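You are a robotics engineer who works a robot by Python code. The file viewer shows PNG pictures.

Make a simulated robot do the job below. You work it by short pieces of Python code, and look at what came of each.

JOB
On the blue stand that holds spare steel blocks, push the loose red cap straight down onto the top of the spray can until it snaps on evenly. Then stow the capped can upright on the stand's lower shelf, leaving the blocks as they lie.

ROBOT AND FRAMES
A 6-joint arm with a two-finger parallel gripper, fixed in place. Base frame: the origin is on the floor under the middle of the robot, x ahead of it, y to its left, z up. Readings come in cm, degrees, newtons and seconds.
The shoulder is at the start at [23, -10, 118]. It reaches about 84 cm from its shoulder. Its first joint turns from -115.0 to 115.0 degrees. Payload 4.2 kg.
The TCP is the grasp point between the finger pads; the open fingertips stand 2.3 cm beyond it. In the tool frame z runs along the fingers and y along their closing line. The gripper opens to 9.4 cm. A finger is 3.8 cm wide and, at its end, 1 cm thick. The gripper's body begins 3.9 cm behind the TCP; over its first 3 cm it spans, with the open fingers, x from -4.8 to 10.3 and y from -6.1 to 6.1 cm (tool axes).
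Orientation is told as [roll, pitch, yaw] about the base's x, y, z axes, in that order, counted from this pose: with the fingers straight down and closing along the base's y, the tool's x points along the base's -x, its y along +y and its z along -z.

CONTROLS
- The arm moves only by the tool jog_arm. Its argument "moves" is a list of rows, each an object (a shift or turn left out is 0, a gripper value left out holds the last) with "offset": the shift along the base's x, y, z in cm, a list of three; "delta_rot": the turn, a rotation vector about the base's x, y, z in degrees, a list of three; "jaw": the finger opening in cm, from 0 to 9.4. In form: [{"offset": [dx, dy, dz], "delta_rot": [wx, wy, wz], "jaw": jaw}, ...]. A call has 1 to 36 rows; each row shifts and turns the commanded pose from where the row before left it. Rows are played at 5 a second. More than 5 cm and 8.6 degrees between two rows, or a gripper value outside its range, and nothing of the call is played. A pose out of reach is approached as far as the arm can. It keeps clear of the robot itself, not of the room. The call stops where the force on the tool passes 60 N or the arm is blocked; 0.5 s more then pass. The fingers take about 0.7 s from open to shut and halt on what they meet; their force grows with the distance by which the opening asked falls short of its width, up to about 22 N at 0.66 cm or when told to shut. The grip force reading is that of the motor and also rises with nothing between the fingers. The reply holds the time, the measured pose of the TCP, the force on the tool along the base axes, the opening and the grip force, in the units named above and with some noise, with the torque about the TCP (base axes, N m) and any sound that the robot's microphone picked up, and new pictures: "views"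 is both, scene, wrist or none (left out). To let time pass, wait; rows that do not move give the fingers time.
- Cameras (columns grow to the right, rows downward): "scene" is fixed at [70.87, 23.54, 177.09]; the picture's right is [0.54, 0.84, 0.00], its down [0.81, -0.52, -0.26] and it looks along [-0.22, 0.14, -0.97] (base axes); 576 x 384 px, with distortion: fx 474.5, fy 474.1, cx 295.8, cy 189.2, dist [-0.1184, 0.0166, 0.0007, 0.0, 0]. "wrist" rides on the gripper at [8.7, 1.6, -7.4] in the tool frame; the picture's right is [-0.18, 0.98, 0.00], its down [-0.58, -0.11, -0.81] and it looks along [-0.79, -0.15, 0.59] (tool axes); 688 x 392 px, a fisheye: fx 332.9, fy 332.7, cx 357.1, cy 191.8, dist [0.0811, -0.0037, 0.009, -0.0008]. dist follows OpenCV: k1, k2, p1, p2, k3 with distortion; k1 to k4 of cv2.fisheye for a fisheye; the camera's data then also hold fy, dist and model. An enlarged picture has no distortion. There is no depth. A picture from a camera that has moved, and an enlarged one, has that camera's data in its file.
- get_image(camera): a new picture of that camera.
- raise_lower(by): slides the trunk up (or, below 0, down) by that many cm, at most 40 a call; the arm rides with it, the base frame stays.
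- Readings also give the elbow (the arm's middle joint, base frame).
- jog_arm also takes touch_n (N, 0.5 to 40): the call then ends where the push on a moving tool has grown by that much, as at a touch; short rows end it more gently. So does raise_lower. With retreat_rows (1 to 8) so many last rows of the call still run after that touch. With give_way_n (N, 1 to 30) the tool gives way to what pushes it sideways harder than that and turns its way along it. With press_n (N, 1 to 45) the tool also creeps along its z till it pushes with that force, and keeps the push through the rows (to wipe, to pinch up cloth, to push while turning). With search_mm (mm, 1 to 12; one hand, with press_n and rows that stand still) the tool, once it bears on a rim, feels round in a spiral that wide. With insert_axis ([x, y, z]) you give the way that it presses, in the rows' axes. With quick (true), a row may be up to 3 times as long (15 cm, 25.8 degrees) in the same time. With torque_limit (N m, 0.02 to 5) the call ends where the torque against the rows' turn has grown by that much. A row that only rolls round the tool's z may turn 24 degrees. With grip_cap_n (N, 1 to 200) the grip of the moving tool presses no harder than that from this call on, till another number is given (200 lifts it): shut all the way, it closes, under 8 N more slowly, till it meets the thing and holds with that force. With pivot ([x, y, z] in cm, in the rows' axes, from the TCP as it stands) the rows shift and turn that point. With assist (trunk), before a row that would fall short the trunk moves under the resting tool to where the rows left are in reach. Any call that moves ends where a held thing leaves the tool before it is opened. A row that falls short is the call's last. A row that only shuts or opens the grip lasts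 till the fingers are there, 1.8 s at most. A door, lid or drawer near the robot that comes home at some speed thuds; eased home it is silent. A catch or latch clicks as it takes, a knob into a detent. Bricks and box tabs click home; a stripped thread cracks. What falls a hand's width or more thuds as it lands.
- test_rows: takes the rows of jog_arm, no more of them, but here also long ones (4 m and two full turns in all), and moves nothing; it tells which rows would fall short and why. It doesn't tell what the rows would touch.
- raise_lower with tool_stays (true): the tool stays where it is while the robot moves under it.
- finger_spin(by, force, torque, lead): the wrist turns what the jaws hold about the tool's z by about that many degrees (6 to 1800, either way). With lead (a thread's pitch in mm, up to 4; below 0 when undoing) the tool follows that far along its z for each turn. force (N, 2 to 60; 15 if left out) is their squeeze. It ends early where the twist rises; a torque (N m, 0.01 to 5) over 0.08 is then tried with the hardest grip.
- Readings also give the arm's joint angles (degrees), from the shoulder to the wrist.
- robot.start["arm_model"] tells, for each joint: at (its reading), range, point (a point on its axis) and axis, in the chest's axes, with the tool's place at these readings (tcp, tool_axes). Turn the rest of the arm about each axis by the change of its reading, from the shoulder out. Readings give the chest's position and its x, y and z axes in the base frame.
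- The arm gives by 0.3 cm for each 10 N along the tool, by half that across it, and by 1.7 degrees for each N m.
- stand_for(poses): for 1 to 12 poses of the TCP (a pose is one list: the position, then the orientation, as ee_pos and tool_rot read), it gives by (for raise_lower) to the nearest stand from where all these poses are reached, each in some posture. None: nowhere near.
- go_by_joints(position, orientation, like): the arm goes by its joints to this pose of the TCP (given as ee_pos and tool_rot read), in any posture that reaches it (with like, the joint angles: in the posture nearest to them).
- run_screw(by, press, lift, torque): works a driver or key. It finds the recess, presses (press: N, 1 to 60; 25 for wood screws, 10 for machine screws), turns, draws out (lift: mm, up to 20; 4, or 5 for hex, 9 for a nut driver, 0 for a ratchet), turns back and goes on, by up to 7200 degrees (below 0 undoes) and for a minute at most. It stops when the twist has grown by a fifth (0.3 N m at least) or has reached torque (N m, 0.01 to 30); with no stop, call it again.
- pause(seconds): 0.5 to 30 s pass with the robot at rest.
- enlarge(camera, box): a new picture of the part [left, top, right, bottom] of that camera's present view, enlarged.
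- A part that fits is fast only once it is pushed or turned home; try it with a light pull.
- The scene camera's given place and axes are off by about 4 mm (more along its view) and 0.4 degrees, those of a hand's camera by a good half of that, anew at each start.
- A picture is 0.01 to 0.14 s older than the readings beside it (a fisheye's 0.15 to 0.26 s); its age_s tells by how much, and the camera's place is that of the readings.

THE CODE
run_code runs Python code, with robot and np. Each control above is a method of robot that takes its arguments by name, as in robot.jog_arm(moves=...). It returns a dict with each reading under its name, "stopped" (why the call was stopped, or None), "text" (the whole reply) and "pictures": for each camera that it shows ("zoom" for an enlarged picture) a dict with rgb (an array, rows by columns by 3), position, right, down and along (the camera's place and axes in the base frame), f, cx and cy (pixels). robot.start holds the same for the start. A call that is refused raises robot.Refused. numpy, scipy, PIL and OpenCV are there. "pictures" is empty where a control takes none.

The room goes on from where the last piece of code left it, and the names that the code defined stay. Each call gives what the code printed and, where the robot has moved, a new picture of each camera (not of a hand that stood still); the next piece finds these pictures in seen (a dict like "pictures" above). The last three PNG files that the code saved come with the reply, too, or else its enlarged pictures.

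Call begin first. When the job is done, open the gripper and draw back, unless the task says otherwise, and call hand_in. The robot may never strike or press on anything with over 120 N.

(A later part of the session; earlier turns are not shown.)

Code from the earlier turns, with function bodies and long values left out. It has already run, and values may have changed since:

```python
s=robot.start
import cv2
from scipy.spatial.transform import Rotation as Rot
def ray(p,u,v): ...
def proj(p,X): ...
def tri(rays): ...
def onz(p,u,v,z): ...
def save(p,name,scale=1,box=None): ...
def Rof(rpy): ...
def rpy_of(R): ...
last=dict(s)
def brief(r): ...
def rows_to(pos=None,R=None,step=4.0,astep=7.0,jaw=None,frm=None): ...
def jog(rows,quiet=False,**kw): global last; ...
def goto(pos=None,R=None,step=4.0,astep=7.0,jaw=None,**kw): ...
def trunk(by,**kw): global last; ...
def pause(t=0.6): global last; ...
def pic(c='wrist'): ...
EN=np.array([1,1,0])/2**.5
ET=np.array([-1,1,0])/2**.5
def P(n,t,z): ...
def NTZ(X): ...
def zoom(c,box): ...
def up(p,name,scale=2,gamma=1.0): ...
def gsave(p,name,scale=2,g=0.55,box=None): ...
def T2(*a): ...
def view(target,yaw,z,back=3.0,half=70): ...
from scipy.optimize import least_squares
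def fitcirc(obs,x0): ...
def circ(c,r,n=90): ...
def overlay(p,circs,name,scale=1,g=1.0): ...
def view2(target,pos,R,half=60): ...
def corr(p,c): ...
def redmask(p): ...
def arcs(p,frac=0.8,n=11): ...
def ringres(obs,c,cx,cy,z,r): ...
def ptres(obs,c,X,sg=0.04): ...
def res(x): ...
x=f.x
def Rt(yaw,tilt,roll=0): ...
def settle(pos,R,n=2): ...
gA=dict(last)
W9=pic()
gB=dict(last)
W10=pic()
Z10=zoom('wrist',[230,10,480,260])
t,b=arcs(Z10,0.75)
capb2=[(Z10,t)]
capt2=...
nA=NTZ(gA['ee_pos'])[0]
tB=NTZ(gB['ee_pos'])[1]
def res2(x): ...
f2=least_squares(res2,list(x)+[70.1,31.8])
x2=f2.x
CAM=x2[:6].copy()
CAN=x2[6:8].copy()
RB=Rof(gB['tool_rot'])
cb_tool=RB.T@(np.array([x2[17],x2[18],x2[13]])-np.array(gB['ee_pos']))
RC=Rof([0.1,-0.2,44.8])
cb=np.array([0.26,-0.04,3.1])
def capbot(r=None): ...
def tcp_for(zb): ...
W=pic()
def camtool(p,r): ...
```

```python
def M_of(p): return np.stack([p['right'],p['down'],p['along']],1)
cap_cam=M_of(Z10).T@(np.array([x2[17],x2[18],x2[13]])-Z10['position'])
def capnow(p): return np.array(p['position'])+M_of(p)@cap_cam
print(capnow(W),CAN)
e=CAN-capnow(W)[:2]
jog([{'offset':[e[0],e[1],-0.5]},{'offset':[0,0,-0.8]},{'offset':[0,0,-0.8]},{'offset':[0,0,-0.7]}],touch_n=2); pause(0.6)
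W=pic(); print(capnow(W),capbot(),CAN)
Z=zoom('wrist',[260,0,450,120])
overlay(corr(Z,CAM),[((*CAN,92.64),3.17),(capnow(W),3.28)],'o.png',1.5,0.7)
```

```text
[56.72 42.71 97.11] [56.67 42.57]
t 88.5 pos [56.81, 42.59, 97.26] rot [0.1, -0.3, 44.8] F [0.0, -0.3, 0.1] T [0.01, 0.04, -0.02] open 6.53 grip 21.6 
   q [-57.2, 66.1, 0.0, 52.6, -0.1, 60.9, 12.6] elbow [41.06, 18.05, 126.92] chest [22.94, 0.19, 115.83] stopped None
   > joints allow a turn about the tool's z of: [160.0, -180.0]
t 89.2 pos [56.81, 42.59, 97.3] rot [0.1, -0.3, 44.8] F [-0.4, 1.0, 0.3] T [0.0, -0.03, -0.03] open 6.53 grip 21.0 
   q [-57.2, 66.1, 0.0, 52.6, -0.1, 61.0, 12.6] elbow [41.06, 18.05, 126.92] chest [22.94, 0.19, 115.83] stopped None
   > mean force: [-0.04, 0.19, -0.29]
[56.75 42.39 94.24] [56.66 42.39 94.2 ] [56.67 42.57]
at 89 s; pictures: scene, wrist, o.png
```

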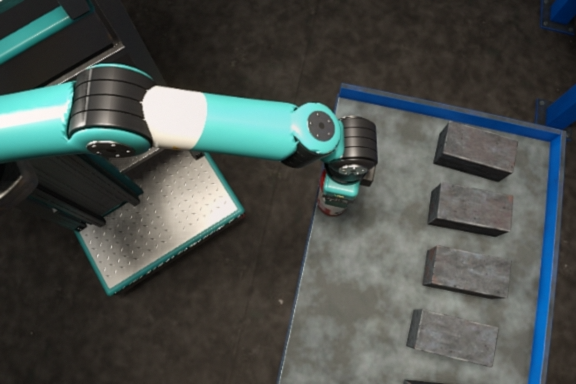

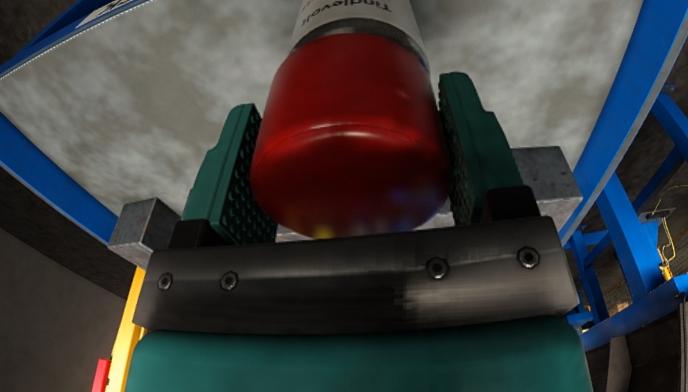

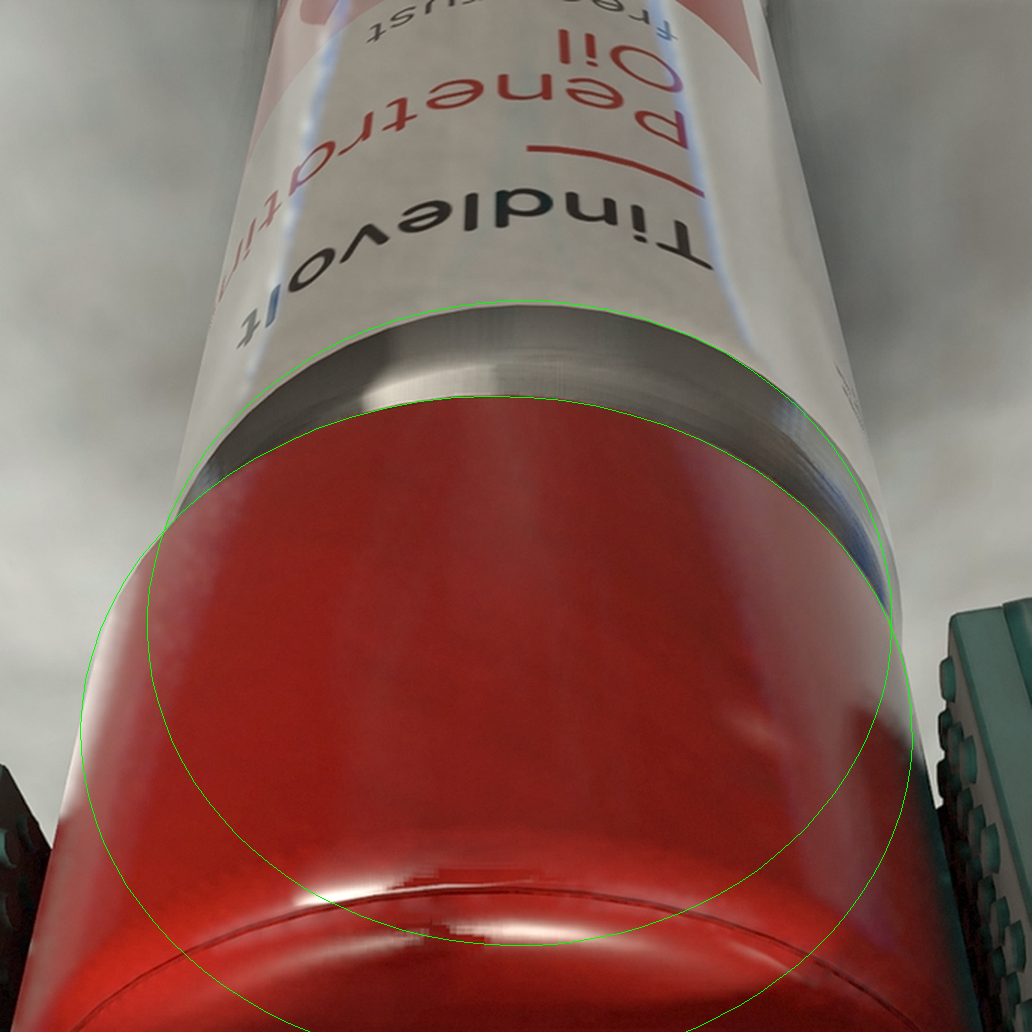

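```python
def label_edge(Z,guess_c,r=3.17,win=14):
    # bright label -> dark metal edge, searched along image columns
    Zc=corr(Z,CAM); g=cv2.GaussianBlur(np.array(Z['rgb']).astype(float).mean(2),(0,0),1.0)
    red=cv2.dilate(redmask(Z).astype(np.uint8),np.ones((7,7)))
    b=np.array(Zc['position'])-np.array(guess_c); a0=np.arctan2(b[1],b[0]); pts=[]
    for a in a0+np.radians(np.linspace(-60,60,25)):
        u,v=proj(Zc,np.array(guess_c)+r*np.array([np.cos(a),np.sin(a),0]))[0]
        u=int(round(u)); vs=np.arange(int(v-win),int(v+win)); vs=vs[(vs>1)&(vs<g.shape[0]-2)]
        if len(vs)<5: continue
        d=g[vs+1,u]-g[vs-1,u]; d[red[vs,u]>0]=0; k=np.argmin(d)
        if d[k]<-8: pts.append((u,vs[k]))
    return pts
def canrel(Z,z=92.64):
    pts=label_edge(Z,(*CAN,z)); Zc=corr(Z,CAM)
    Q=np.array([onz(Zc,u,v,z)[:2] for u,v in pts])
    f=least_squares(lambda c: np.hypot(Q[:,0]-c[0],Q[:,1]-c[1])-c[2],[*CAN,3.17],loss='soft_l1',f_scale=0.02)
    g=least_squares(lambda c: np.hypot(Q[:,0]-c[0],Q[:,1]-c[1])-3.17,[*CAN],loss='soft_l1',f_scale=0.02)
    print(len(pts),'free',f.x,'fixed r',g.x,np.std(g.fun).round(3)); return g.x
cr=canrel(Z); e=cr-capnow(Z)[:2]; print('err',e,NTZ([*e,0]))
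jog([{'offset':[e[0],e[1],-0.2]},{'offset':[0,0,-0.3]}],touch_n=2); pause(0.6)
Z=zoom('wrist',[260,0,450,120]); print(capnow(Z),capbot(),CAN)
cr=canrel(Z); e=cr-capnow(Z)[:2]; print('err',e,NTZ([*e,0]))
overlay(corr(Z,CAM),[((*cr,92.64),3.17),(capnow(Z),3.28)],'o.png',1.5,0.7)
```

```text
24 free [56.7  42.65  3.21] fixed r [56.66 42.62] 0.007
err [-0.09  0.24] [0.11 0.23 0.  ]
t 90.0 pos [56.62, 42.8, 96.77] rot [0.1, -0.2, 44.8] F [1.0, 0.0, -0.7] T [0.01, 0.0, 0.02] open 6.53 grip 20.7 
   q [-57.4, 66.9, 0.0, 51.9, -0.1, 61.0, 12.8] elbow [41.42, 18.52, 126.52] chest [22.94, 0.2, 115.83] stopped None
   > joints allow a turn about the tool's z of: [160.0, -180.0]
t 90.6 pos [56.63, 42.79, 96.79] rot [0.1, -0.3, 44.8] F [0.1, 0.1, 0.2] T [0.01, -0.03, 0.0] open 6.53 grip 21.3 
   q [-57.4, 66.8, 0.0, 51.9, -0.1, 61.0, 12.8] elbow [40.79, 18.45, 125.94] chest [22.94, 0.19, 115.83] stopped None
   > mean force: [0.03, 0.01, -0.2]
[56.62 42.67 93.67] [56.48 42.59 93.69] [56.67 42.57]
22 free [56.58 42.61  3.16] fixed r [56.59 42.62] 0.003
err [-0.03 -0.05] [-0.05 -0.01  0.  ]
at 91 s; pictures: scene, wrist, o.png
```

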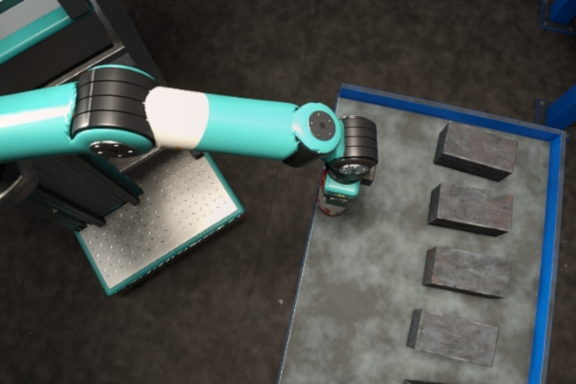

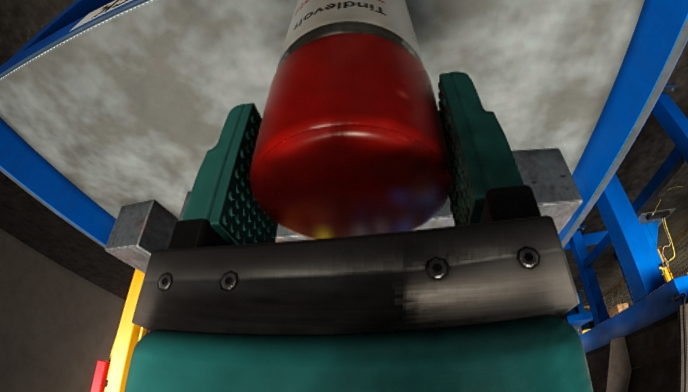

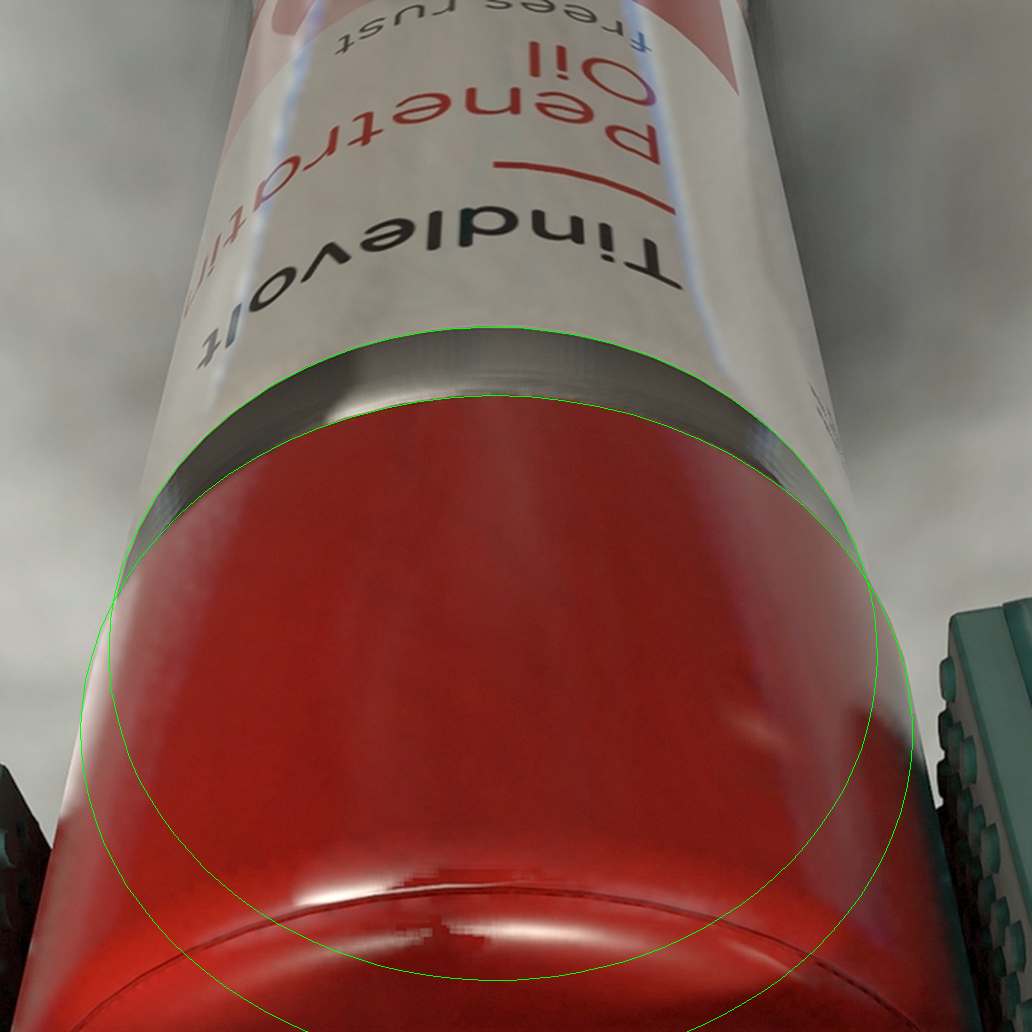

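```python
Zpre=Z
jog([{'offset':[0,0,-0.15]}]*12,touch_n=3); pause(0.6)
Z=zoom('wrist',[260,0,450,120]); print(capnow(Z),capbot(),CAN)
overlay(corr(Z,CAM),[((*cr,92.64),3.17),(capnow(Z),3.28)],'o.png',1.5,0.7)
```

```text
t 92.4 pos [56.82, 42.99, 96.12] rot [0.1, -0.3, 44.8] F [0.3, 0.3, 0.1] T [-0.02, 0.04, 0.01] open 6.53 grip 21.5 
   q [-57.4, 67.8, 0.0, 51.4, -0.1, 60.5, 12.7] elbow [41.01, 18.41, 125.74] chest [22.94, 0.19, 115.83] stopped stopped in row 7: the force on the tool changed by as much as was asked; the commanded pose now lies on the row's line, as far along as the tool got
   > joints allow a turn about the tool's z of: [160.0, -180.0]
   > stopped in row 7: the force on the tool changed by as much as was asked; the commanded pose now lies on the row's line, as far along as the tool got
t 93.0 pos [56.82, 42.99, 96.12] rot [0.1, -0.3, 44.8] F [-0.5, 0.1, -0.2] T [-0.02, 0.03, -0.02] open 6.53 grip 20.8 
   q [-57.4, 67.8, 0.0, 51.4, -0.1, 60.5, 12.7] elbow [41.01, 18.41, 125.74] chest [22.94, 0.19, 115.83] stopped None
   > mean force: [-0.03, -0.28, 0.26]
[56.74 42.7  92.91] [56.67 42.79 93.02] [56.67 42.57]
at 93 s; pictures: scene, wrist, o.png
```

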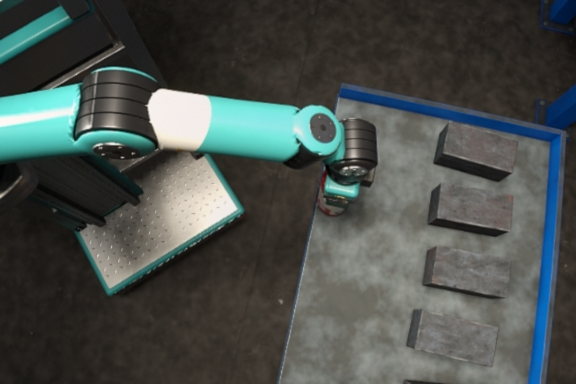

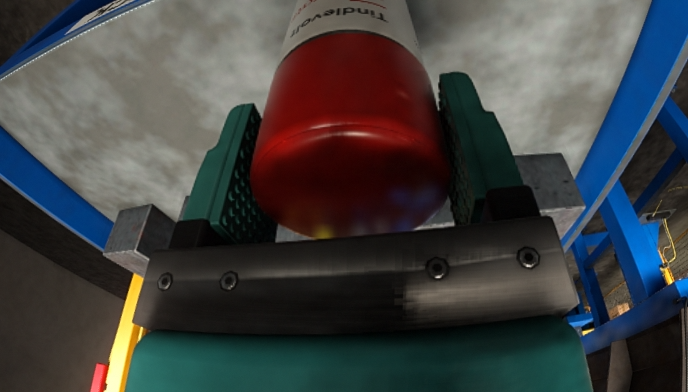

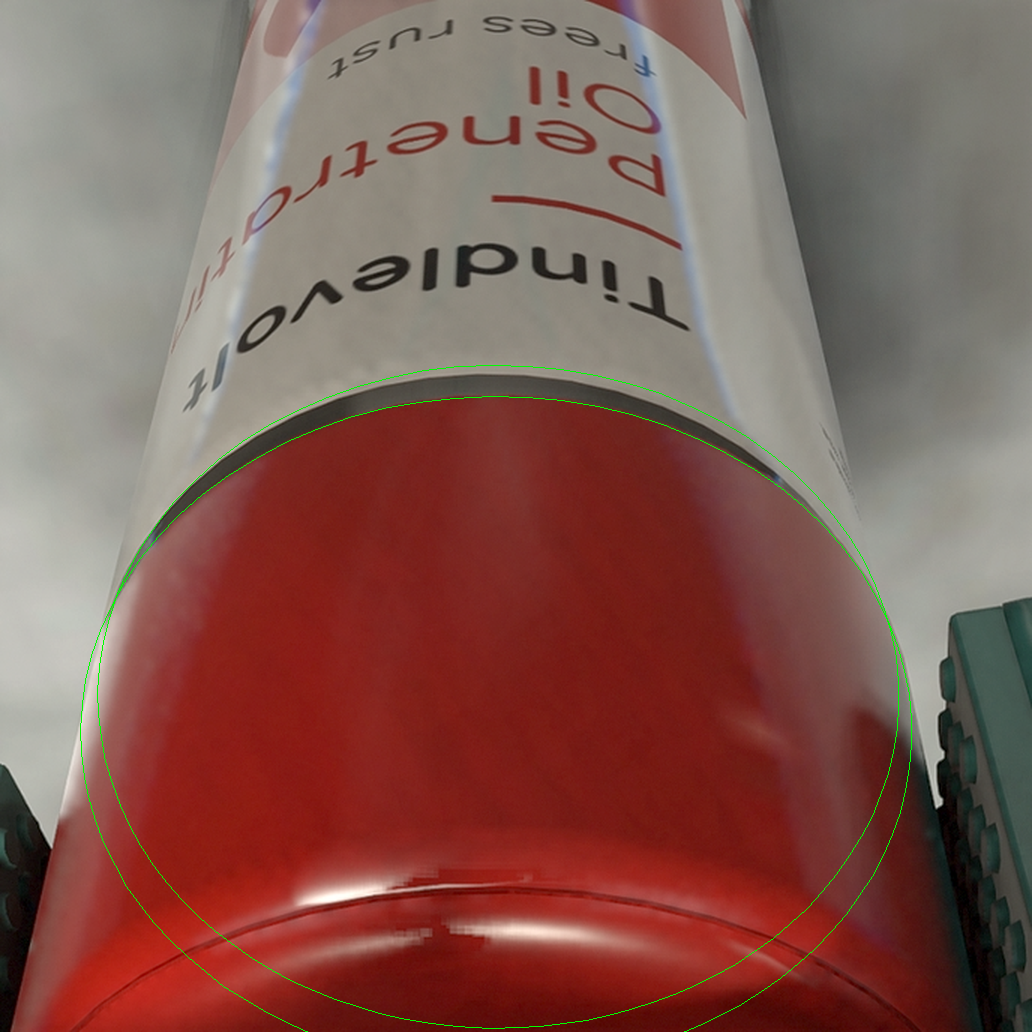

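```python
def extra(r):
    known=('time_s','ee_pos','tool_rot','wrist_force','torque','opening','grip_force','joint angles','elbow','trunk travel','chest','joints allow')
    return [l for l in r['text'].split('\n') if not l.startswith(known)]
tot=0
for i in range(12):
    r=jog([{'offset':[0,0,-0.12]},{},{},{}],quiet=True); tot+=0.12
    ex=extra(r); print(round(tot,2),r['ee_pos'],r['tool_rot'],r['wrist_force'],r['torque'],r['opening'],ex)
    F=r['wrist_force']
    if any(('click' in l or 'sound' in l or 'snap' in l) for l in ex) or abs(F[2])>28 or np.hypot(F[0],F[1])>6 or r['stopped']: break
Z=zoom('wrist',[260,0,450,120]); print(capnow(Z),capbot(),CAN)
overlay(corr(Z,CAM),[((*cr,92.64),3.17),(capnow(Z),3.28)],'o.png',1.5,0.7)
```

```text
0.12 [56.82, 42.99, 96.12] [0.1, -0.3, 44.8] [-0.9, -0.5, 2.8] [0.01, 0.03, 0.0] 6.53 ['mean force: [0.18, -0.91, 2.34]']
0.24 [56.83, 43.0, 96.12] [0.1, -0.2, 44.8] [0.0, -0.9, 4.7] [-0.01, 0.03, -0.01] 6.53 ['mean force: [-0.48, -1.1, 4.55]']
0.36 [56.79, 42.99, 96.13] [0.0, -0.4, 44.7] [2.7, -0.2, 6.8] [-0.06, -0.05, 0.02] 6.53 ['mean force: [1.88, 0.11, 5.9]']
0.48 [56.8, 43.02, 96.12] [0.1, -0.3, 44.7] [1.4, -3.1, 10.3] [-0.12, 0.03, 0.0] 6.53 ['mean force: [1.48, -2.78, 10.36]']
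0.6 [56.81, 43.03, 96.12] [0.1, -0.2, 44.8] [-1.1, -2.7, 13.3] [-0.19, 0.11, 0.0] 6.53 ['mean force: [-0.09, -3.36, 12.53]', 'heard: snap']
[56.74 42.73 92.91] [56.66 42.83 93.02] [56.67 42.57]
at 98 s; pictures: scene, wrist, o.png
```

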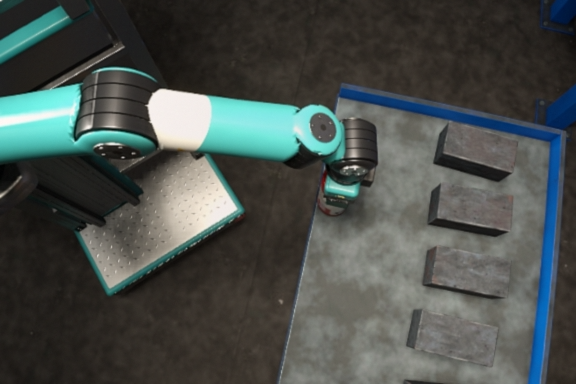

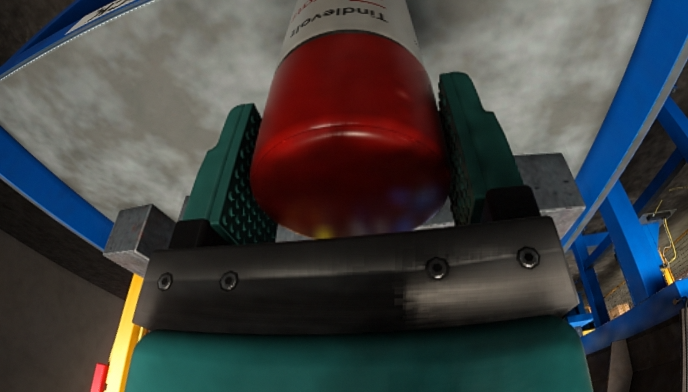

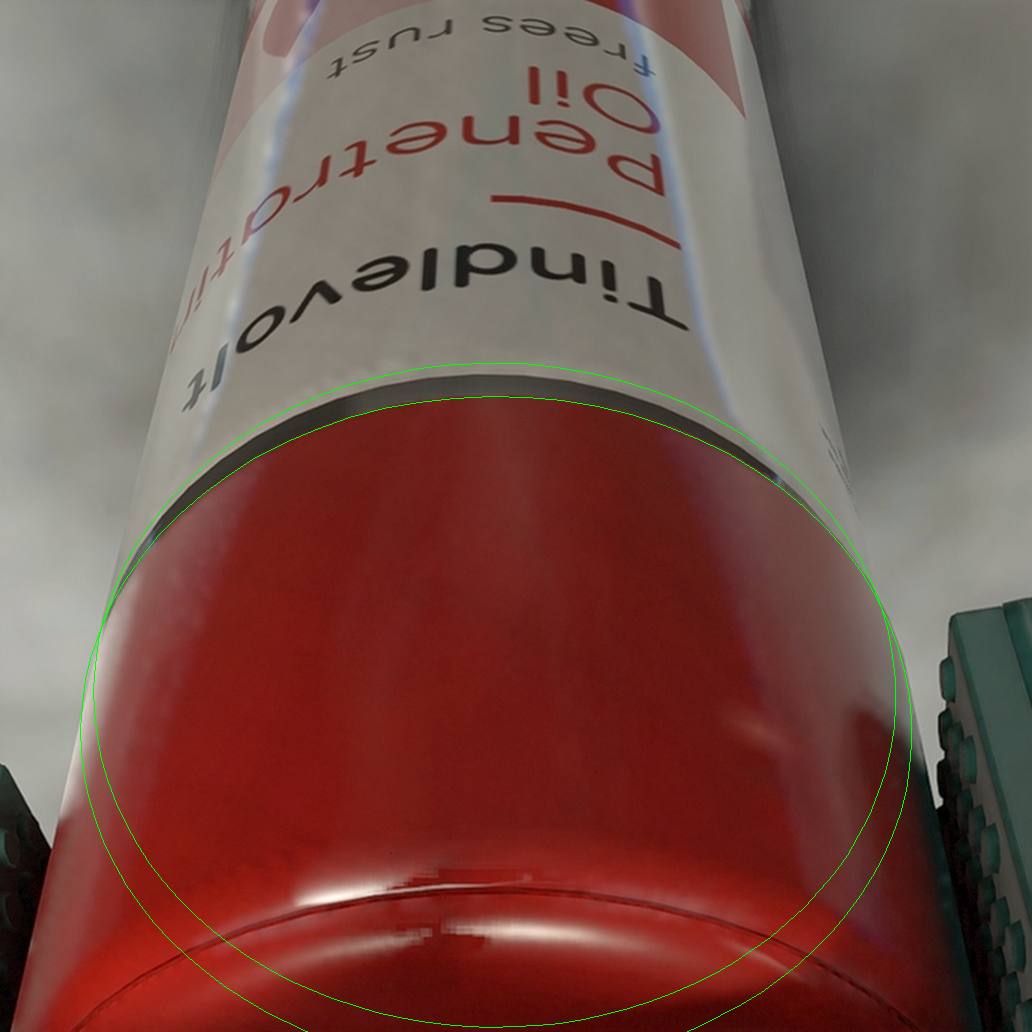

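```python
def show(r): print(r['ee_pos'],r['tool_rot'],r['wrist_force'],r['torque'],r['opening'],extra(r),r['stopped'])
for i in range(2):
    r=jog([{'offset':[0,-0.02,-0.12]},{},{},{}],quiet=True); show(r)
for dz in (0.3,0.3,0.24,0.2,0.2,0.2):
    r=jog([{'offset':[0,0,dz]},{},{},{}],quiet=True); show(r)
pause(1.0)
Z=zoom('wrist',[260,0,450,120]); print(capnow(Z),capbot(),CAN)
```

```text
[56.8, 43.01, 96.12] [0.2, -0.3, 44.7] [0.6, -2.3, 13.9] [-0.15, 0.09, 0.01] 6.53 ['mean force: [2.34, -1.94, 13.71]'] None
[56.8, 43.04, 96.12] [0.2, -0.3, 44.7] [0.1, -4.8, 15.8] [-0.17, 0.11, 0.03] 6.53 ['mean force: [0.14, -3.93, 16.23]'] None
[56.78, 43.02, 96.13] [0.1, -0.5, 44.7] [2.4, -1.3, 9.6] [-0.06, 0.0, 0.02] 6.53 ['mean force: [2.24, -0.73, 9.87]'] None
[56.71, 42.79, 96.11] [0.0, -0.2, 44.7] [1.2, -2.7, 7.1] [-0.07, -0.04, -0.03] 6.53 ['mean force: [0.5, -2.57, 6.47]'] None
[56.65, 42.9, 96.06] [0.1, -0.2, 44.8] [0.8, -0.7, -1.0] [0.0, -0.05, -0.02] 6.53 ['mean force: [0.95, -0.27, -0.29]'] None
[56.66, 42.9, 96.06] [0.1, -0.1, 44.8] [0.0, 0.4, -2.1] [0.01, 0.01, 0.01] 6.53 ['mean force: [-0.38, -0.13, -2.45]'] None
[56.73, 42.89, 96.47] [0.1, -0.2, 44.8] [0.3, 0.1, -2.5] [-0.03, 0.02, 0.04] 6.53 ['mean force: [0.21, 0.16, -3.01]'] None
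[56.68, 42.9, 96.38] [0.1, -0.2, 44.8] [-0.2, 0.6, -3.0] [0.02, 0.02, 0.0] 6.53 ['mean force: [-0.15, -0.01, -3.1]'] None
t 105.7 pos [56.68, 42.89, 96.37] rot [0.1, -0.2, 44.8] F [-0.2, -0.3, -2.8] T [-0.04, -0.01, 0.02] open 6.53 grip 21.0 
   q [-57.5, 67.4, 0.0, 51.3, -0.1, 61.0, 12.8] elbow [41.16, 18.51, 125.89] chest [23.02, 0.06, 115.86] stopped None
   > mean force: [-0.11, -0.04, -3.09]
[56.66 42.79 93.49] [56.53 42.69 93.27] [56.67 42.57]
at 106 s; pictures: scene, wrist, 147_zoom.png
```

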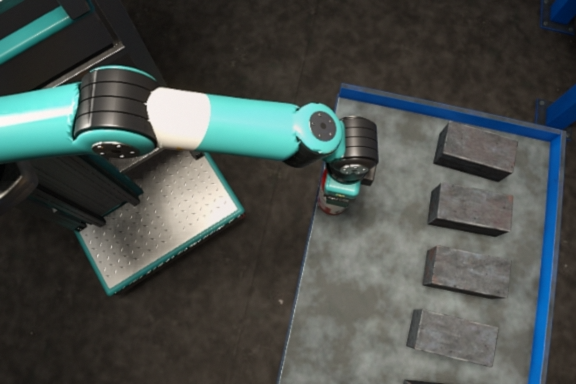

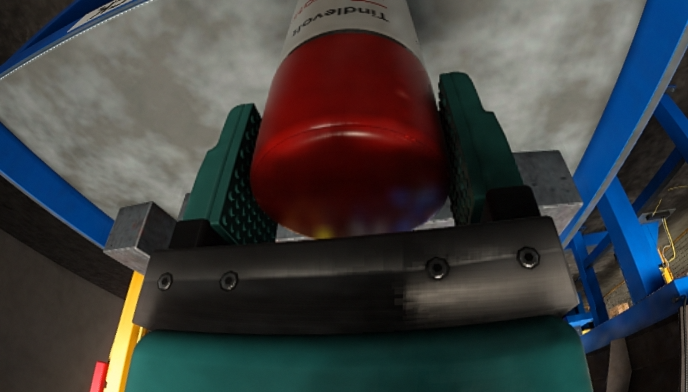

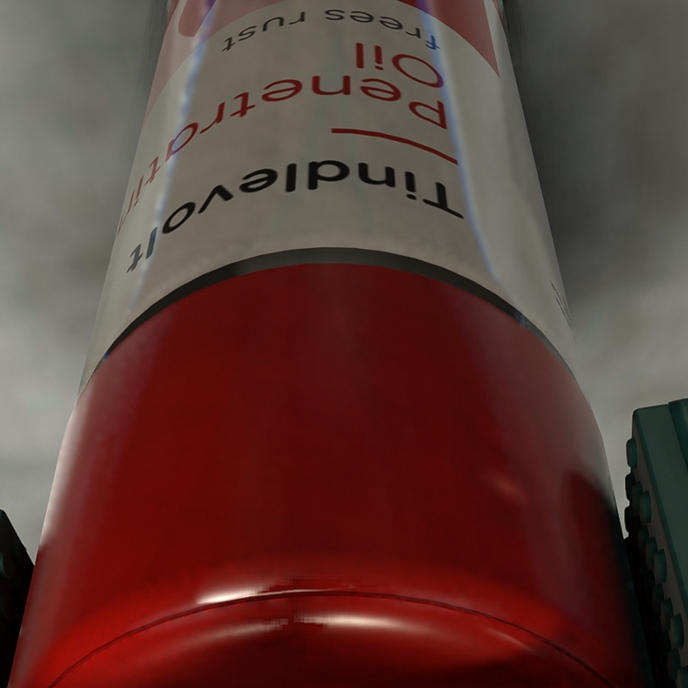

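```python
jog([{'offset':(EN*0.5).tolist()}]*2+[{}],quiet=True)
jog([{'offset':[0,0,-0.15]}]*7,touch_n=3.5); r=pause(0.6)
```

```text
t 108.4 pos [57.43, 43.58, 96.17] rot [0.1, -0.2, 44.8] F [-1.0, 0.5, -1.8] T [0.04, -0.05, -0.04] open 6.53 grip 21.1 
   q [-57.3, 70.1, 0.0, 46.3, -0.2, 63.3, 12.7] elbow [41.88, 18.51, 124.24] chest [23.02, 0.06, 115.86] stopped stopped in row 7: the force on the tool changed by as much as was asked; the commanded pose now lies on the row's line, as far along as the tool got
   > joints allow a turn about the tool's z of: [160.0, -180.0]
   > stopped in row 7: the force on the tool changed by as much as was asked; the commanded pose now lies on the row's line, as far along as the tool got
t 109.0 pos [57.43, 43.59, 96.17] rot [0.1, -0.2, 44.8] F [-0.6, 0.4, -2.7] T [0.0, 0.0, -0.01] open 6.53 grip 21.5 
   q [-57.3, 70.1, 0.0, 46.2, -0.2, 63.4, 12.7] elbow [41.88, 18.51, 124.24] chest [23.02, 0.06, 115.86] stopped None
   > mean force: [-0.02, -0.05, -2.21]
at 109 s; pictures: scene, wrist
```

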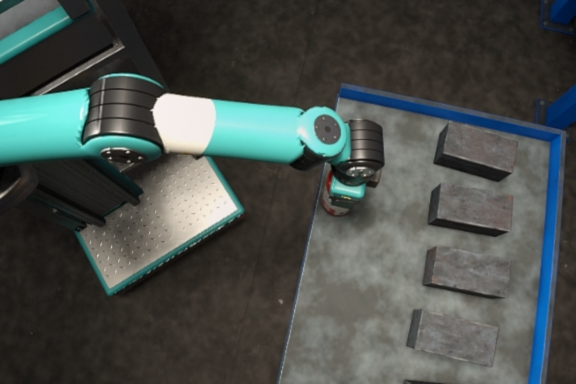

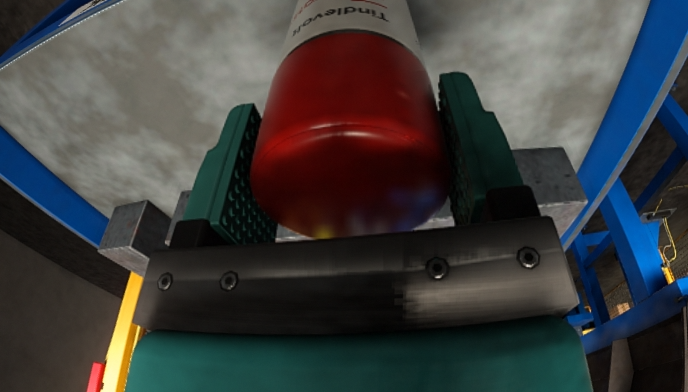

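```python
am=s['arm_model']; q0=np.array(am['at']); PT=np.array(am['point']); AX=np.array(am['axis']); RG=np.array(am['range'])
TA=np.array(am['tool_axes']).T
def fk(q,chestz):
    R=np.eye(3); t=np.zeros(3); pts=[]
    for i in range(7):
        pts.append(R@PT[i]+t)
        if np.linalg.norm(AX[i])>0:
            Ri=Rot.from_rotvec(AX[i]/np.linalg.norm(AX[i])*(q[i]-q0[i]),degrees=True).as_matrix()
            t=t+R@(PT[i]-Ri@PT[i]); R=R@Ri
    c=np.array([23,0,chestz])
    return R@np.array(am['tcp'])+t+c, R@TA, np.array(pts)+c
idx=[0,1,3,4,5,6]
def ik(pos,R,chestz,qi):
    def r_(v):
        q=np.zeros(7); q[idx]=v; p,Rq,_=fk(q,chestz)
        return np.r_[p-pos,Rot.from_matrix(Rq@R.T).as_rotvec()*20]
    f=least_squares(r_,np.array(qi,float)[idx]); q=np.zeros(7); q[idx]=f.x
    ok=f.cost<1e-3 and all(RG[i,0]<=q[i]<=RG[i,1] for i in idx)
    return q,ok
p,R,_=fk(last['joint angles'],last['chest position'][2]); print(p,rpy_of(R),last['ee_pos'])
for nm,pos,czs in (('top',P(71.2,-10,88),(100,110,118)),('low',P(78,-12,30),(45,52,60))):
  for cz in czs:
    for yaw in (35,45,70,80):
        R=Rt(yaw,90,180)
        q,ok=ik(pos,R,cz,[-57,50,0,100,0,-60,170 if yaw<57 else -170])
        print(nm,cz,yaw,q,ok,NTZ(fk(q,cz)[2][3]))
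```

```text
[57.33 43.59 96.17] [ 0.15 -0.27 44.78] [57.43, 43.59, 96.17]
top 100 35 [-73.47  65.38   0.    91.91  64.09 -46.23 236.08] False [ 38.47  -7.44 111.26]
top 100 45 [-69.19  62.29   0.    97.29  52.17 -58.74 227.74] False [ 38.98  -9.94 113.04]
top 100 70 [ -44.68   62.56    0.     96.91  -53.46  -57.84 -228.81] False [ 41.91 -23.51 112.88]
top 100 80 [ -40.54   65.6     0.     91.44  -64.66  -45.31 -236.33] False [ 42.45 -25.92 111.13]
top 110 35 [-73.75  81.3    0.    80.04  68.27 -47.64 241.66] False [ 39.98  -6.43 111.69]
top 110 45 [-69.93  78.76   0.    85.74  60.12 -60.91 236.67] False [ 40.94  -8.57 113.24]
top 110 70 [ -44.01   78.99    0.     85.34  -61.02  -59.93 -237.39] False [ 44.21 -23.93 113.1 ]
top 110 80 [ -40.28   81.49    0.     79.55  -68.64  -46.67 -241.74] False [ 44.2  -26.21 111.57]
top 118 35 [-73.67  94.58   0.    65.53  66.97 -47.23 239.92] False [ 39.52  -6.74 111.57]
top 118 45 [-69.87  91.83   0.    72.31  59.48 -60.77 235.96] False [ 40.79  -8.67 113.24]
top 118 70 [ -44.07   92.06    0.     71.82  -60.3   -59.77 -236.57] False [ 44.   -23.89 113.1 ]
top 118 80 [ -40.36   94.79    0.     64.93  -67.3   -46.25 -239.93] False [ 43.62 -26.12 111.45]
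low 45 35 [-66.8   72.82   0.    74.15  48.68 -45.44 219.02] False [ 41.21 -10.52  51.85]
low 45 45 [-61.77  69.17   0.    80.62  30.93 -55.83 206.37] False [ 41.73 -13.51  54.03]
low 45 70 [ -43.51   71.44    0.     76.79  -43.44  -49.55 -215.78] False [ 43.5  -24.22  52.68]
low 45 80 [ -39.63   75.34    0.     68.79  -55.43  -38.13 -221.86] False [ 43.8  -26.58  50.33]
low 52 35 [-66.93  83.67   0.    64.88  50.06 -46.39 220.85] False [ 41.81 -10.19  52.23]
low 52 45 [-62.07  79.78   0.    72.41  33.36 -57.72 209.1 ] False [ 42.71 -13.03  54.62]
low 52 70 [ -43.32   82.22    0.     67.92  -45.27  -50.79 -218.03] False [ 44.32 -24.36  53.12]
low 52 80 [ -39.58   86.36    0.     58.71  -56.1   -38.62 -222.89] False [ 44.17 -26.65  50.58]
low 60 35 [-66.73  97.8    0.    48.35  47.99 -44.94 218.11] False [ 40.91 -10.68  51.64]
low 60 45 [-61.98  93.14   0.    58.28  32.55 -57.13 208.19] False [ 42.4  -13.19  54.44]
low 60 70 [ -43.49   95.99    0.     52.43  -43.62  -49.67 -216.  ] False [ 43.58 -24.23  52.72]
low 60 80 [ -39.81  101.59    0.     39.33  -53.27  -36.37 -218.48] False [ 42.58 -26.36  49.4 ]
at 109 s; pictures: none, as the robot has not moved
```

```python
for i in range(4):
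    r=jog([{'offset':[0,0,-0.08]},{},{},{}],quiet=True); show(r)
    m=[l for l in extra(r) if l.startswith('mean')][0]; fz=float(m.strip(']').split(',')[-1])
    if fz>-0.4: break
Zs=zoom('wrist',[260,0,450,120]); CAN2=capnow(Zs)[:2]; print(CAN2,NTZ([*CAN2,0]))
jog([{'jaw':7.2},{'jaw':8.2},{'jaw':9.4},{},{}],quiet=True)
jog([{'offset':[0,0,2.5]}]*3,quiet=True)
goto(P(56,-11,104),Rof([0,0,45]),quiet=True); pause(0.6)
WB=pic(); ZB=zoom('wrist',[280,30,470,220])
```

```text
[57.43, 43.59, 96.17] [0.1, -0.2, 44.8] [-1.0, 0.6, -0.2] [0.01, 0.0, 0.01] 6.53 ['mean force: [-0.29, -0.35, 0.0]'] None
[57.28 43.36] [71.17 -9.84  0.  ]
t 114.6 pos [47.62, 31.88, 103.98] rot [0.1, 0.0, 45.3] F [0.2, -0.9, -0.1] T [0.0, 0.01, 0.03] open 9.39 grip 0.1 
   q [-59.6, 37.5, 0.0, 98.2, -0.1, 44.2, 14.4] elbow [35.19, 10.8, 141.59] chest [23.01, 0.05, 115.86] stopped None
   > mean force: [0.05, -0.07, -0.09]
at 115 s; pictures: scene, wrist, 154_zoom.png, 160_zoom.png
```

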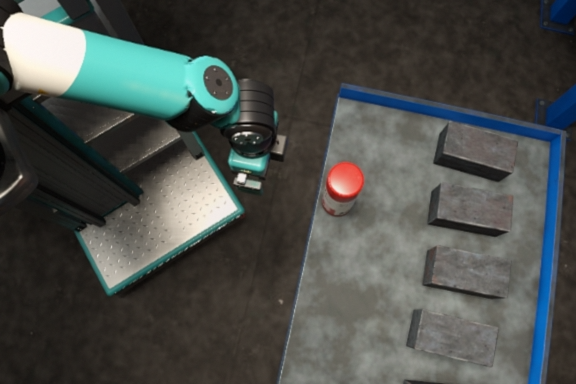

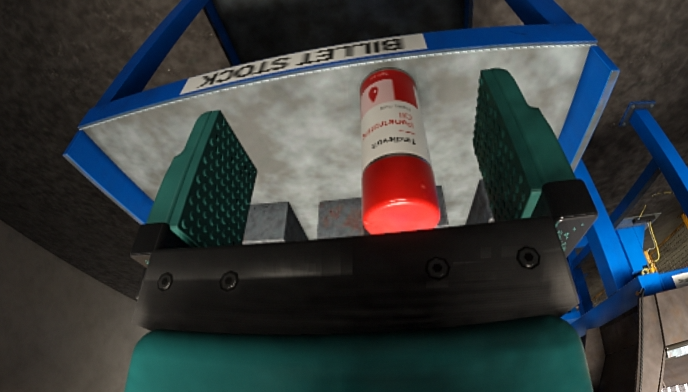

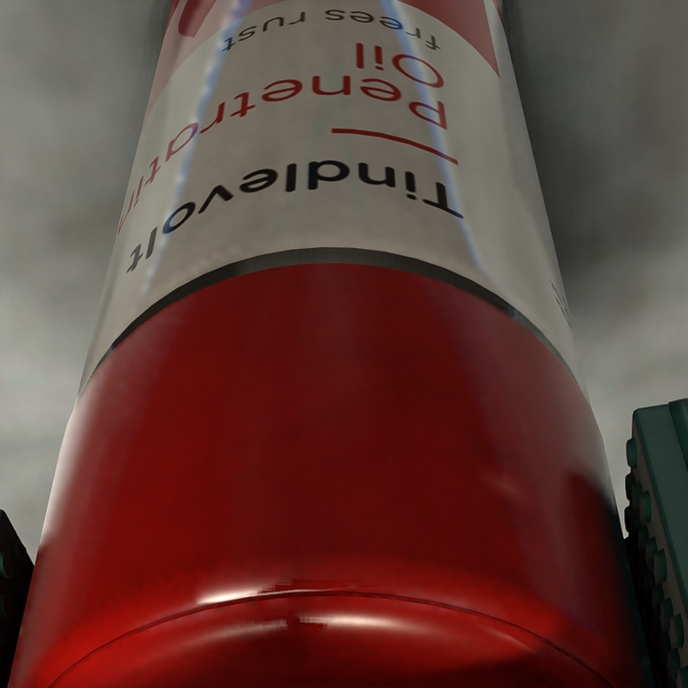

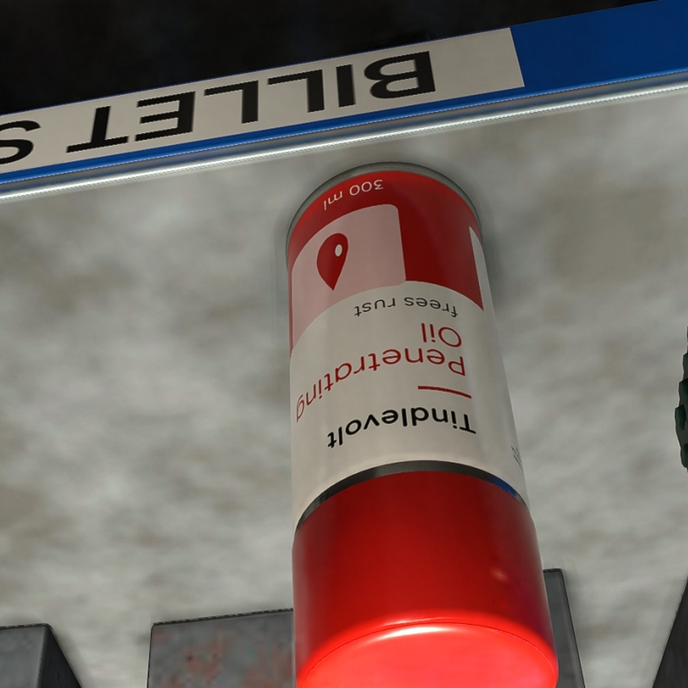

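```python
RH=Rt(45,90,180); print(RH,rpy_of(RH))
qi=[-69,62,0,97,52,-58,-132]
for pos,cz in ((P(58,-13,102),115.9),(P(58,-13,89),103),(P(62,-9.85,89),103),(P(70.9,-9.85,89),103),(P(70.9,-9.85,91),103),(P(57,-14,91),103),(P(57,-14,36),48),(P(57,-14,36),53),(P(78,-14,36),48),(P(78,-14,31),48),(P(78,-14,31),53),(P(57,-14,31),48)):
    q,ok=ik(pos,RH,cz,qi); pts=fk(q,cz)[2]; print(NTZ(pos),cz,q,ok,'elbow',NTZ(pts[3]),'wrist',NTZ(pts[5]),pts[5])
qt,ok=ik(P(58,-13,102),RH,115.9,qi); qc=np.array(last['joint angles'])
for a in np.linspace(0,1,9):
    p,R,pts=fk(qc+(qt-qc)*a,115.9); print(NTZ(p),'cam',NTZ(p+R@[10.3,1.6,-7.4]))
print(robot.stand_for(poses=[[*P(58,-13,89),*rpy_of(RH)],[*P(70.9,-9.85,89),*rpy_of(RH)]])['text'])
print(robot.stand_for(poses=[[*P(57,-14,36),*rpy_of(RH)],[*P(78,-14,31),*rpy_of(RH)]])['text'])
```

```text
solution.py:74: UserWarning: Gimbal lock detected. Setting third angle to zero since it is not possible to uniquely determine all angles.
[[ 0.    0.71  0.71]
 [ 0.   -0.71  0.71]
 [ 1.    0.   -0.  ]] [135.  90.   0.]
[ 58. -13. 102.] 115.9 [-75.25  73.9    0.   123.68 117.39 -55.42 -57.83] False elbow [ 39.09  -5.89 122.1 ] wrist [ 40.3 -13.  102. ] [ 37.69  19.3  102.  ]
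[ 58. -13.  89.] 103 [-75.24  74.09   0.   123.56 117.48 -55.4  -57.72] False elbow [ 39.11  -5.88 109.08] wrist [ 40.3 -13.   89. ] [37.69 19.3  89.  ]
[62.   -9.85 89.  ] 103 [-77.64  69.     0.   112.93  93.01 -57.3  -86.42] False elbow [ 37.78  -5.   112.13] wrist [44.3  -9.85 89.  ] [38.29 24.36 89.  ]
[70.9  -9.85 89.  ] 103 [ -69.86   65.61    0.     95.93   55.65  -59.38 -128.45] True elbow [ 39.46  -9.3  114.12] wrist [53.2  -9.85 89.  ] [44.58 30.65 89.  ]
[70.9  -9.85 91.  ] 103 [ -69.64   62.3     0.     97.77   53.39  -58.7  -131.  ] True elbow [ 38.88  -9.7  116.03] wrist [53.2  -9.85 91.  ] [44.58 30.65 91.  ]
[ 57. -14.  91.] 103 [-73.86  72.09   0.   129.01 123.16 -54.78 -51.35] False elbow [ 39.32  -6.72 110.28] wrist [ 39.3 -14.   91. ] [37.69 17.89 91.  ]
[ 57. -14.  36.] 48 [-73.86  72.09   0.   129.01 123.16 -54.78 -51.35] False elbow [39.32 -6.72 55.28] wrist [ 39.3 -14.   36. ] [37.69 17.89 36.  ]
[ 57. -14.  36.] 53 [-73.4   81.12   0.   122.39 126.42 -53.75 -47.55] False elbow [40.08 -6.62 54.79] wrist [ 39.3 -14.   36. ] [37.69 17.89 36.  ]
[ 78. -14.  36.] 48 [ -58.98   64.1     0.     84.72   25.67  -56.11 -158.25] True elbow [ 41.27 -15.34  60.  ] wrist [ 60.3 -14.   36. ] [52.54 32.74 36.  ]
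[ 78. -14.  31.] 48 [ -59.31   71.31    0.     80.3    28.21  -58.47 -155.43] True elbow [ 42.43 -14.85  55.75] wrist [ 60.3 -14.   31. ] [52.54 32.74 31.  ]
[ 78. -14.  31.] 53 [ -59.52   78.94    0.     74.25   29.87  -59.77 -153.61] True elbow [ 43.09 -14.54  56.13] wrist [ 60.3 -14.   31. ] [52.54 32.74 31.  ]
[ 57. -14.  31.] 48 [-73.4   81.12   0.   122.39 126.42 -53.75 -47.55] False elbow [40.08 -6.62 49.79] wrist [ 39.3 -14.   31. ] [37.69 17.89 31.  ]
[ 56.11 -11.07 104.09] cam [ 45.79  -9.53 111.48]
[ 57.4  -14.95  99.65] cam [ 46.19 -12.65 105.35]
[ 58.02 -19.51  97.14] cam [ 46.09 -17.27 101.15]
[ 58.32 -23.64  96.8 ] cam [ 45.91 -22.45  99.62]
[ 58.66 -26.21  98.29] cam [ 46.17 -26.79 100.95]
[ 59.16 -26.37 100.71] cam [ 47.17 -28.79 104.44]
[ 59.6  -23.85 102.83] cam [ 48.78 -27.37 108.67]
[ 59.43 -19.05 103.51] cam [ 50.29 -22.34 111.82]
[ 58. -13. 102.] cam [ 50.6 -14.6 112.3]
by: 0.0
by: -70.0
at 115 s; pictures: scene, wrist
```

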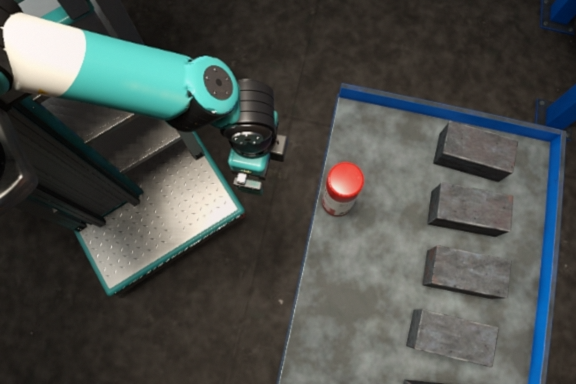

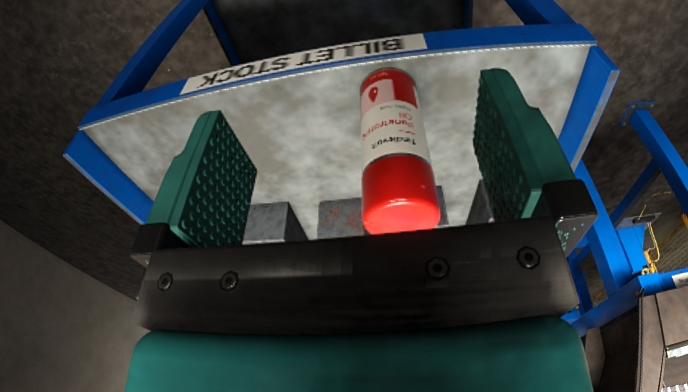

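```python
import warnings; warnings.filterwarnings('ignore')
SH=np.array([23,-10.]); dv=CAN2-SH; rad=np.linalg.norm(dv); az=np.degrees(np.arctan2(dv[1],dv[0])); print(rad,az)
def PR(r,z,a=None):
    a=np.radians(az if a is None else a); return np.array([SH[0]+r*np.cos(a),SH[1]+r*np.sin(a),z])
qi=[-60,62,0,97,25,-58,-160]
for yaw in (53,51,49):
  print('yaw',yaw); RH=Rt(yaw,90,180)
  for pos,cz in ((PR(51,103),115.9),(PR(53,89),98),(PR(rad,89),98),(PR(51,91),98),(PR(51,36),45),(PR(60,36),45),(PR(70,36),45),(PR(70,31),45)):
    q,ok=ik(pos,RH,cz,qi); pts=fk(q,cz)[2]; print(NTZ(pos),cz,q,ok,'elbow',NTZ(pts[3]),'wrist',pts[5])
```

```text
63.42572623590846 57.28327874590679
yaw 53
[ 59.02 -12.48 103.  ] 115.9 [ -53.88   54.28    0.    127.54  -25.69  -92.02 -205.68] False elbow [ 39.35 -18.61 133.36] wrist [ 39.91  18.77 103.  ]
[ 60.98 -12.06  89.  ] 98 [ -49.2    52.31    0.    125.09  -55.68  -85.39 -235.6 ] False elbow [ 39.02 -21.13 116.5 ] wrist [40.99 20.46 89.  ]
[71.17 -9.84 89.  ] 98 [ -62.77   54.14    0.    102.9    23.82  -65.15 -158.17] True elbow [ 38.22 -14.02 115.54] wrist [46.63 29.23 89.  ]
[ 59.02 -12.48  91.  ] 98 [ -50.07   46.47    0.    130.72  -46.29  -85.95 -226.22] False elbow [ 36.95 -20.86 119.45] wrist [39.91 18.77 91.  ]
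[ 59.02 -12.48  36.  ] 45 [ -51.86   48.5     0.    129.92  -35.98  -88.05 -215.97] False elbow [ 37.6  -19.91  65.45] wrist [39.91 18.77 36.  ]
[ 67.82 -10.57  36.  ] 45 [ -65.24   52.93    0.    110.28   36.91  -69.31 -144.91] True elbow [ 37.44 -12.91  63.18] wrist [44.78 26.35 36.  ]
[77.59 -8.44 36.  ] 45 [ -60.66   59.76    0.     86.17   13.51  -55.17 -168.85] True elbow [ 40.05 -14.67  59.47] wrist [50.18 34.76 36.  ]
[77.59 -8.44 31.  ] 45 [ -60.91   66.5     0.     82.88   15.27  -58.48 -166.9 ] True elbow [ 41.43 -14.13  55.6 ] wrist [50.18 34.76 31.  ]
yaw 51
[ 59.02 -12.48 103.  ] 115.9 [ -52.94   55.51    0.    127.16  -35.93  -93.3  -215.89] False elbow [ 39.79 -19.06 132.7 ] wrist [ 39.43  19.15 103.  ]
[ 60.98 -12.06  89.  ] 98 [ -48.9    54.91    0.    124.26  -68.65  -87.74 -248.64] False elbow [ 39.84 -21.24 115.12] wrist [40.51 20.84 89.  ]
[71.17 -9.84 89.  ] 98 [ -64.77   54.99    0.    102.16   32.25  -63.51 -150.55] True elbow [ 38.12 -12.93 115.08] wrist [46.14 29.61 89.  ]
[ 59.02 -12.48  91.  ] 98 [-72.85  60.53   0.   128.23 110.79 -66.53 -67.52] False elbow [ 37.7   -8.26 112.04] wrist [39.43 19.15 91.  ]
[ 59.02 -12.48  36.  ] 45 [ -50.88   50.4     0.    129.49  -48.01  -89.83 -228.01] False elbow [ 38.31 -20.33  64.49] wrist [39.43 19.15 36.  ]
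[ 67.82 -10.57  36.  ] 45 [ -67.29   54.21    0.    109.42   46.04  -67.06 -136.32] True elbow [ 37.41 -11.75  62.5 ] wrist [44.29 26.73 36.  ]
[77.59 -8.44 36.  ] 45 [ -62.14   60.17    0.     85.6    19.29  -54.21 -164.15] True elbow [ 39.92 -13.85  59.24] wrist [49.7  35.14 36.  ]
[77.59 -8.44 31.  ] 45 [ -62.45   67.      0.     82.19   21.57  -57.33 -161.59] True elbow [ 41.26 -13.24  55.31] wrist [49.7  35.14 31.  ]
yaw 49
[ 59.02 -12.48 103.  ] 115.9 [ -52.47   56.84    0.    126.67  -44.7   -94.94 -224.59] False elbow [ 40.2  -19.26 131.98] wrist [ 38.95  19.55 103.  ]
[ 60.98 -12.06  89.  ] 98 [-73.62  61.22   0.   122.07  97.14 -65.17 -82.15] False elbow [ 37.64  -7.8  111.65] wrist [40.03 21.23 89.  ]
[71.17 -9.84 89.  ] 98 [ -66.42   55.86    0.    101.32   38.98  -61.58 -144.56] True elbow [ 38.04 -12.   114.61] wrist [45.67 30.01 89.  ]
[ 59.02 -12.48  91.  ] 98 [ -49.63   50.53    0.    129.74  -66.79  -90.68 -246.79] False elbow [ 38.41 -20.96 117.42] wrist [38.95 19.55 91.  ]
[ 59.02 -12.48  36.  ] 45 [-73.73  64.32   0.   126.49 112.15 -63.14 -65.48] False elbow [38.21 -7.41 56.87] wrist [38.95 19.55 36.  ]
[ 67.82 -10.57  36.  ] 45 [ -68.84   55.27    0.    108.58   52.37  -64.62 -130.47] True elbow [ 37.38 -10.87  61.93] wrist [43.82 27.12 36.  ]
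[77.59 -8.44 36.  ] 45 [ -63.5    60.69    0.     84.85   24.58  -52.97 -159.94] True elbow [ 39.81 -13.08  58.94] wrist [49.22 35.54 36.  ]
[77.59 -8.44 31.  ] 45 [ -63.84   67.6     0.     81.32   27.18  -55.88 -156.97] True elbow [ 41.11 -12.43  54.96] wrist [49.22 35.54 31.  ]
at 115 s; pictures: none, as the robot has not moved
```

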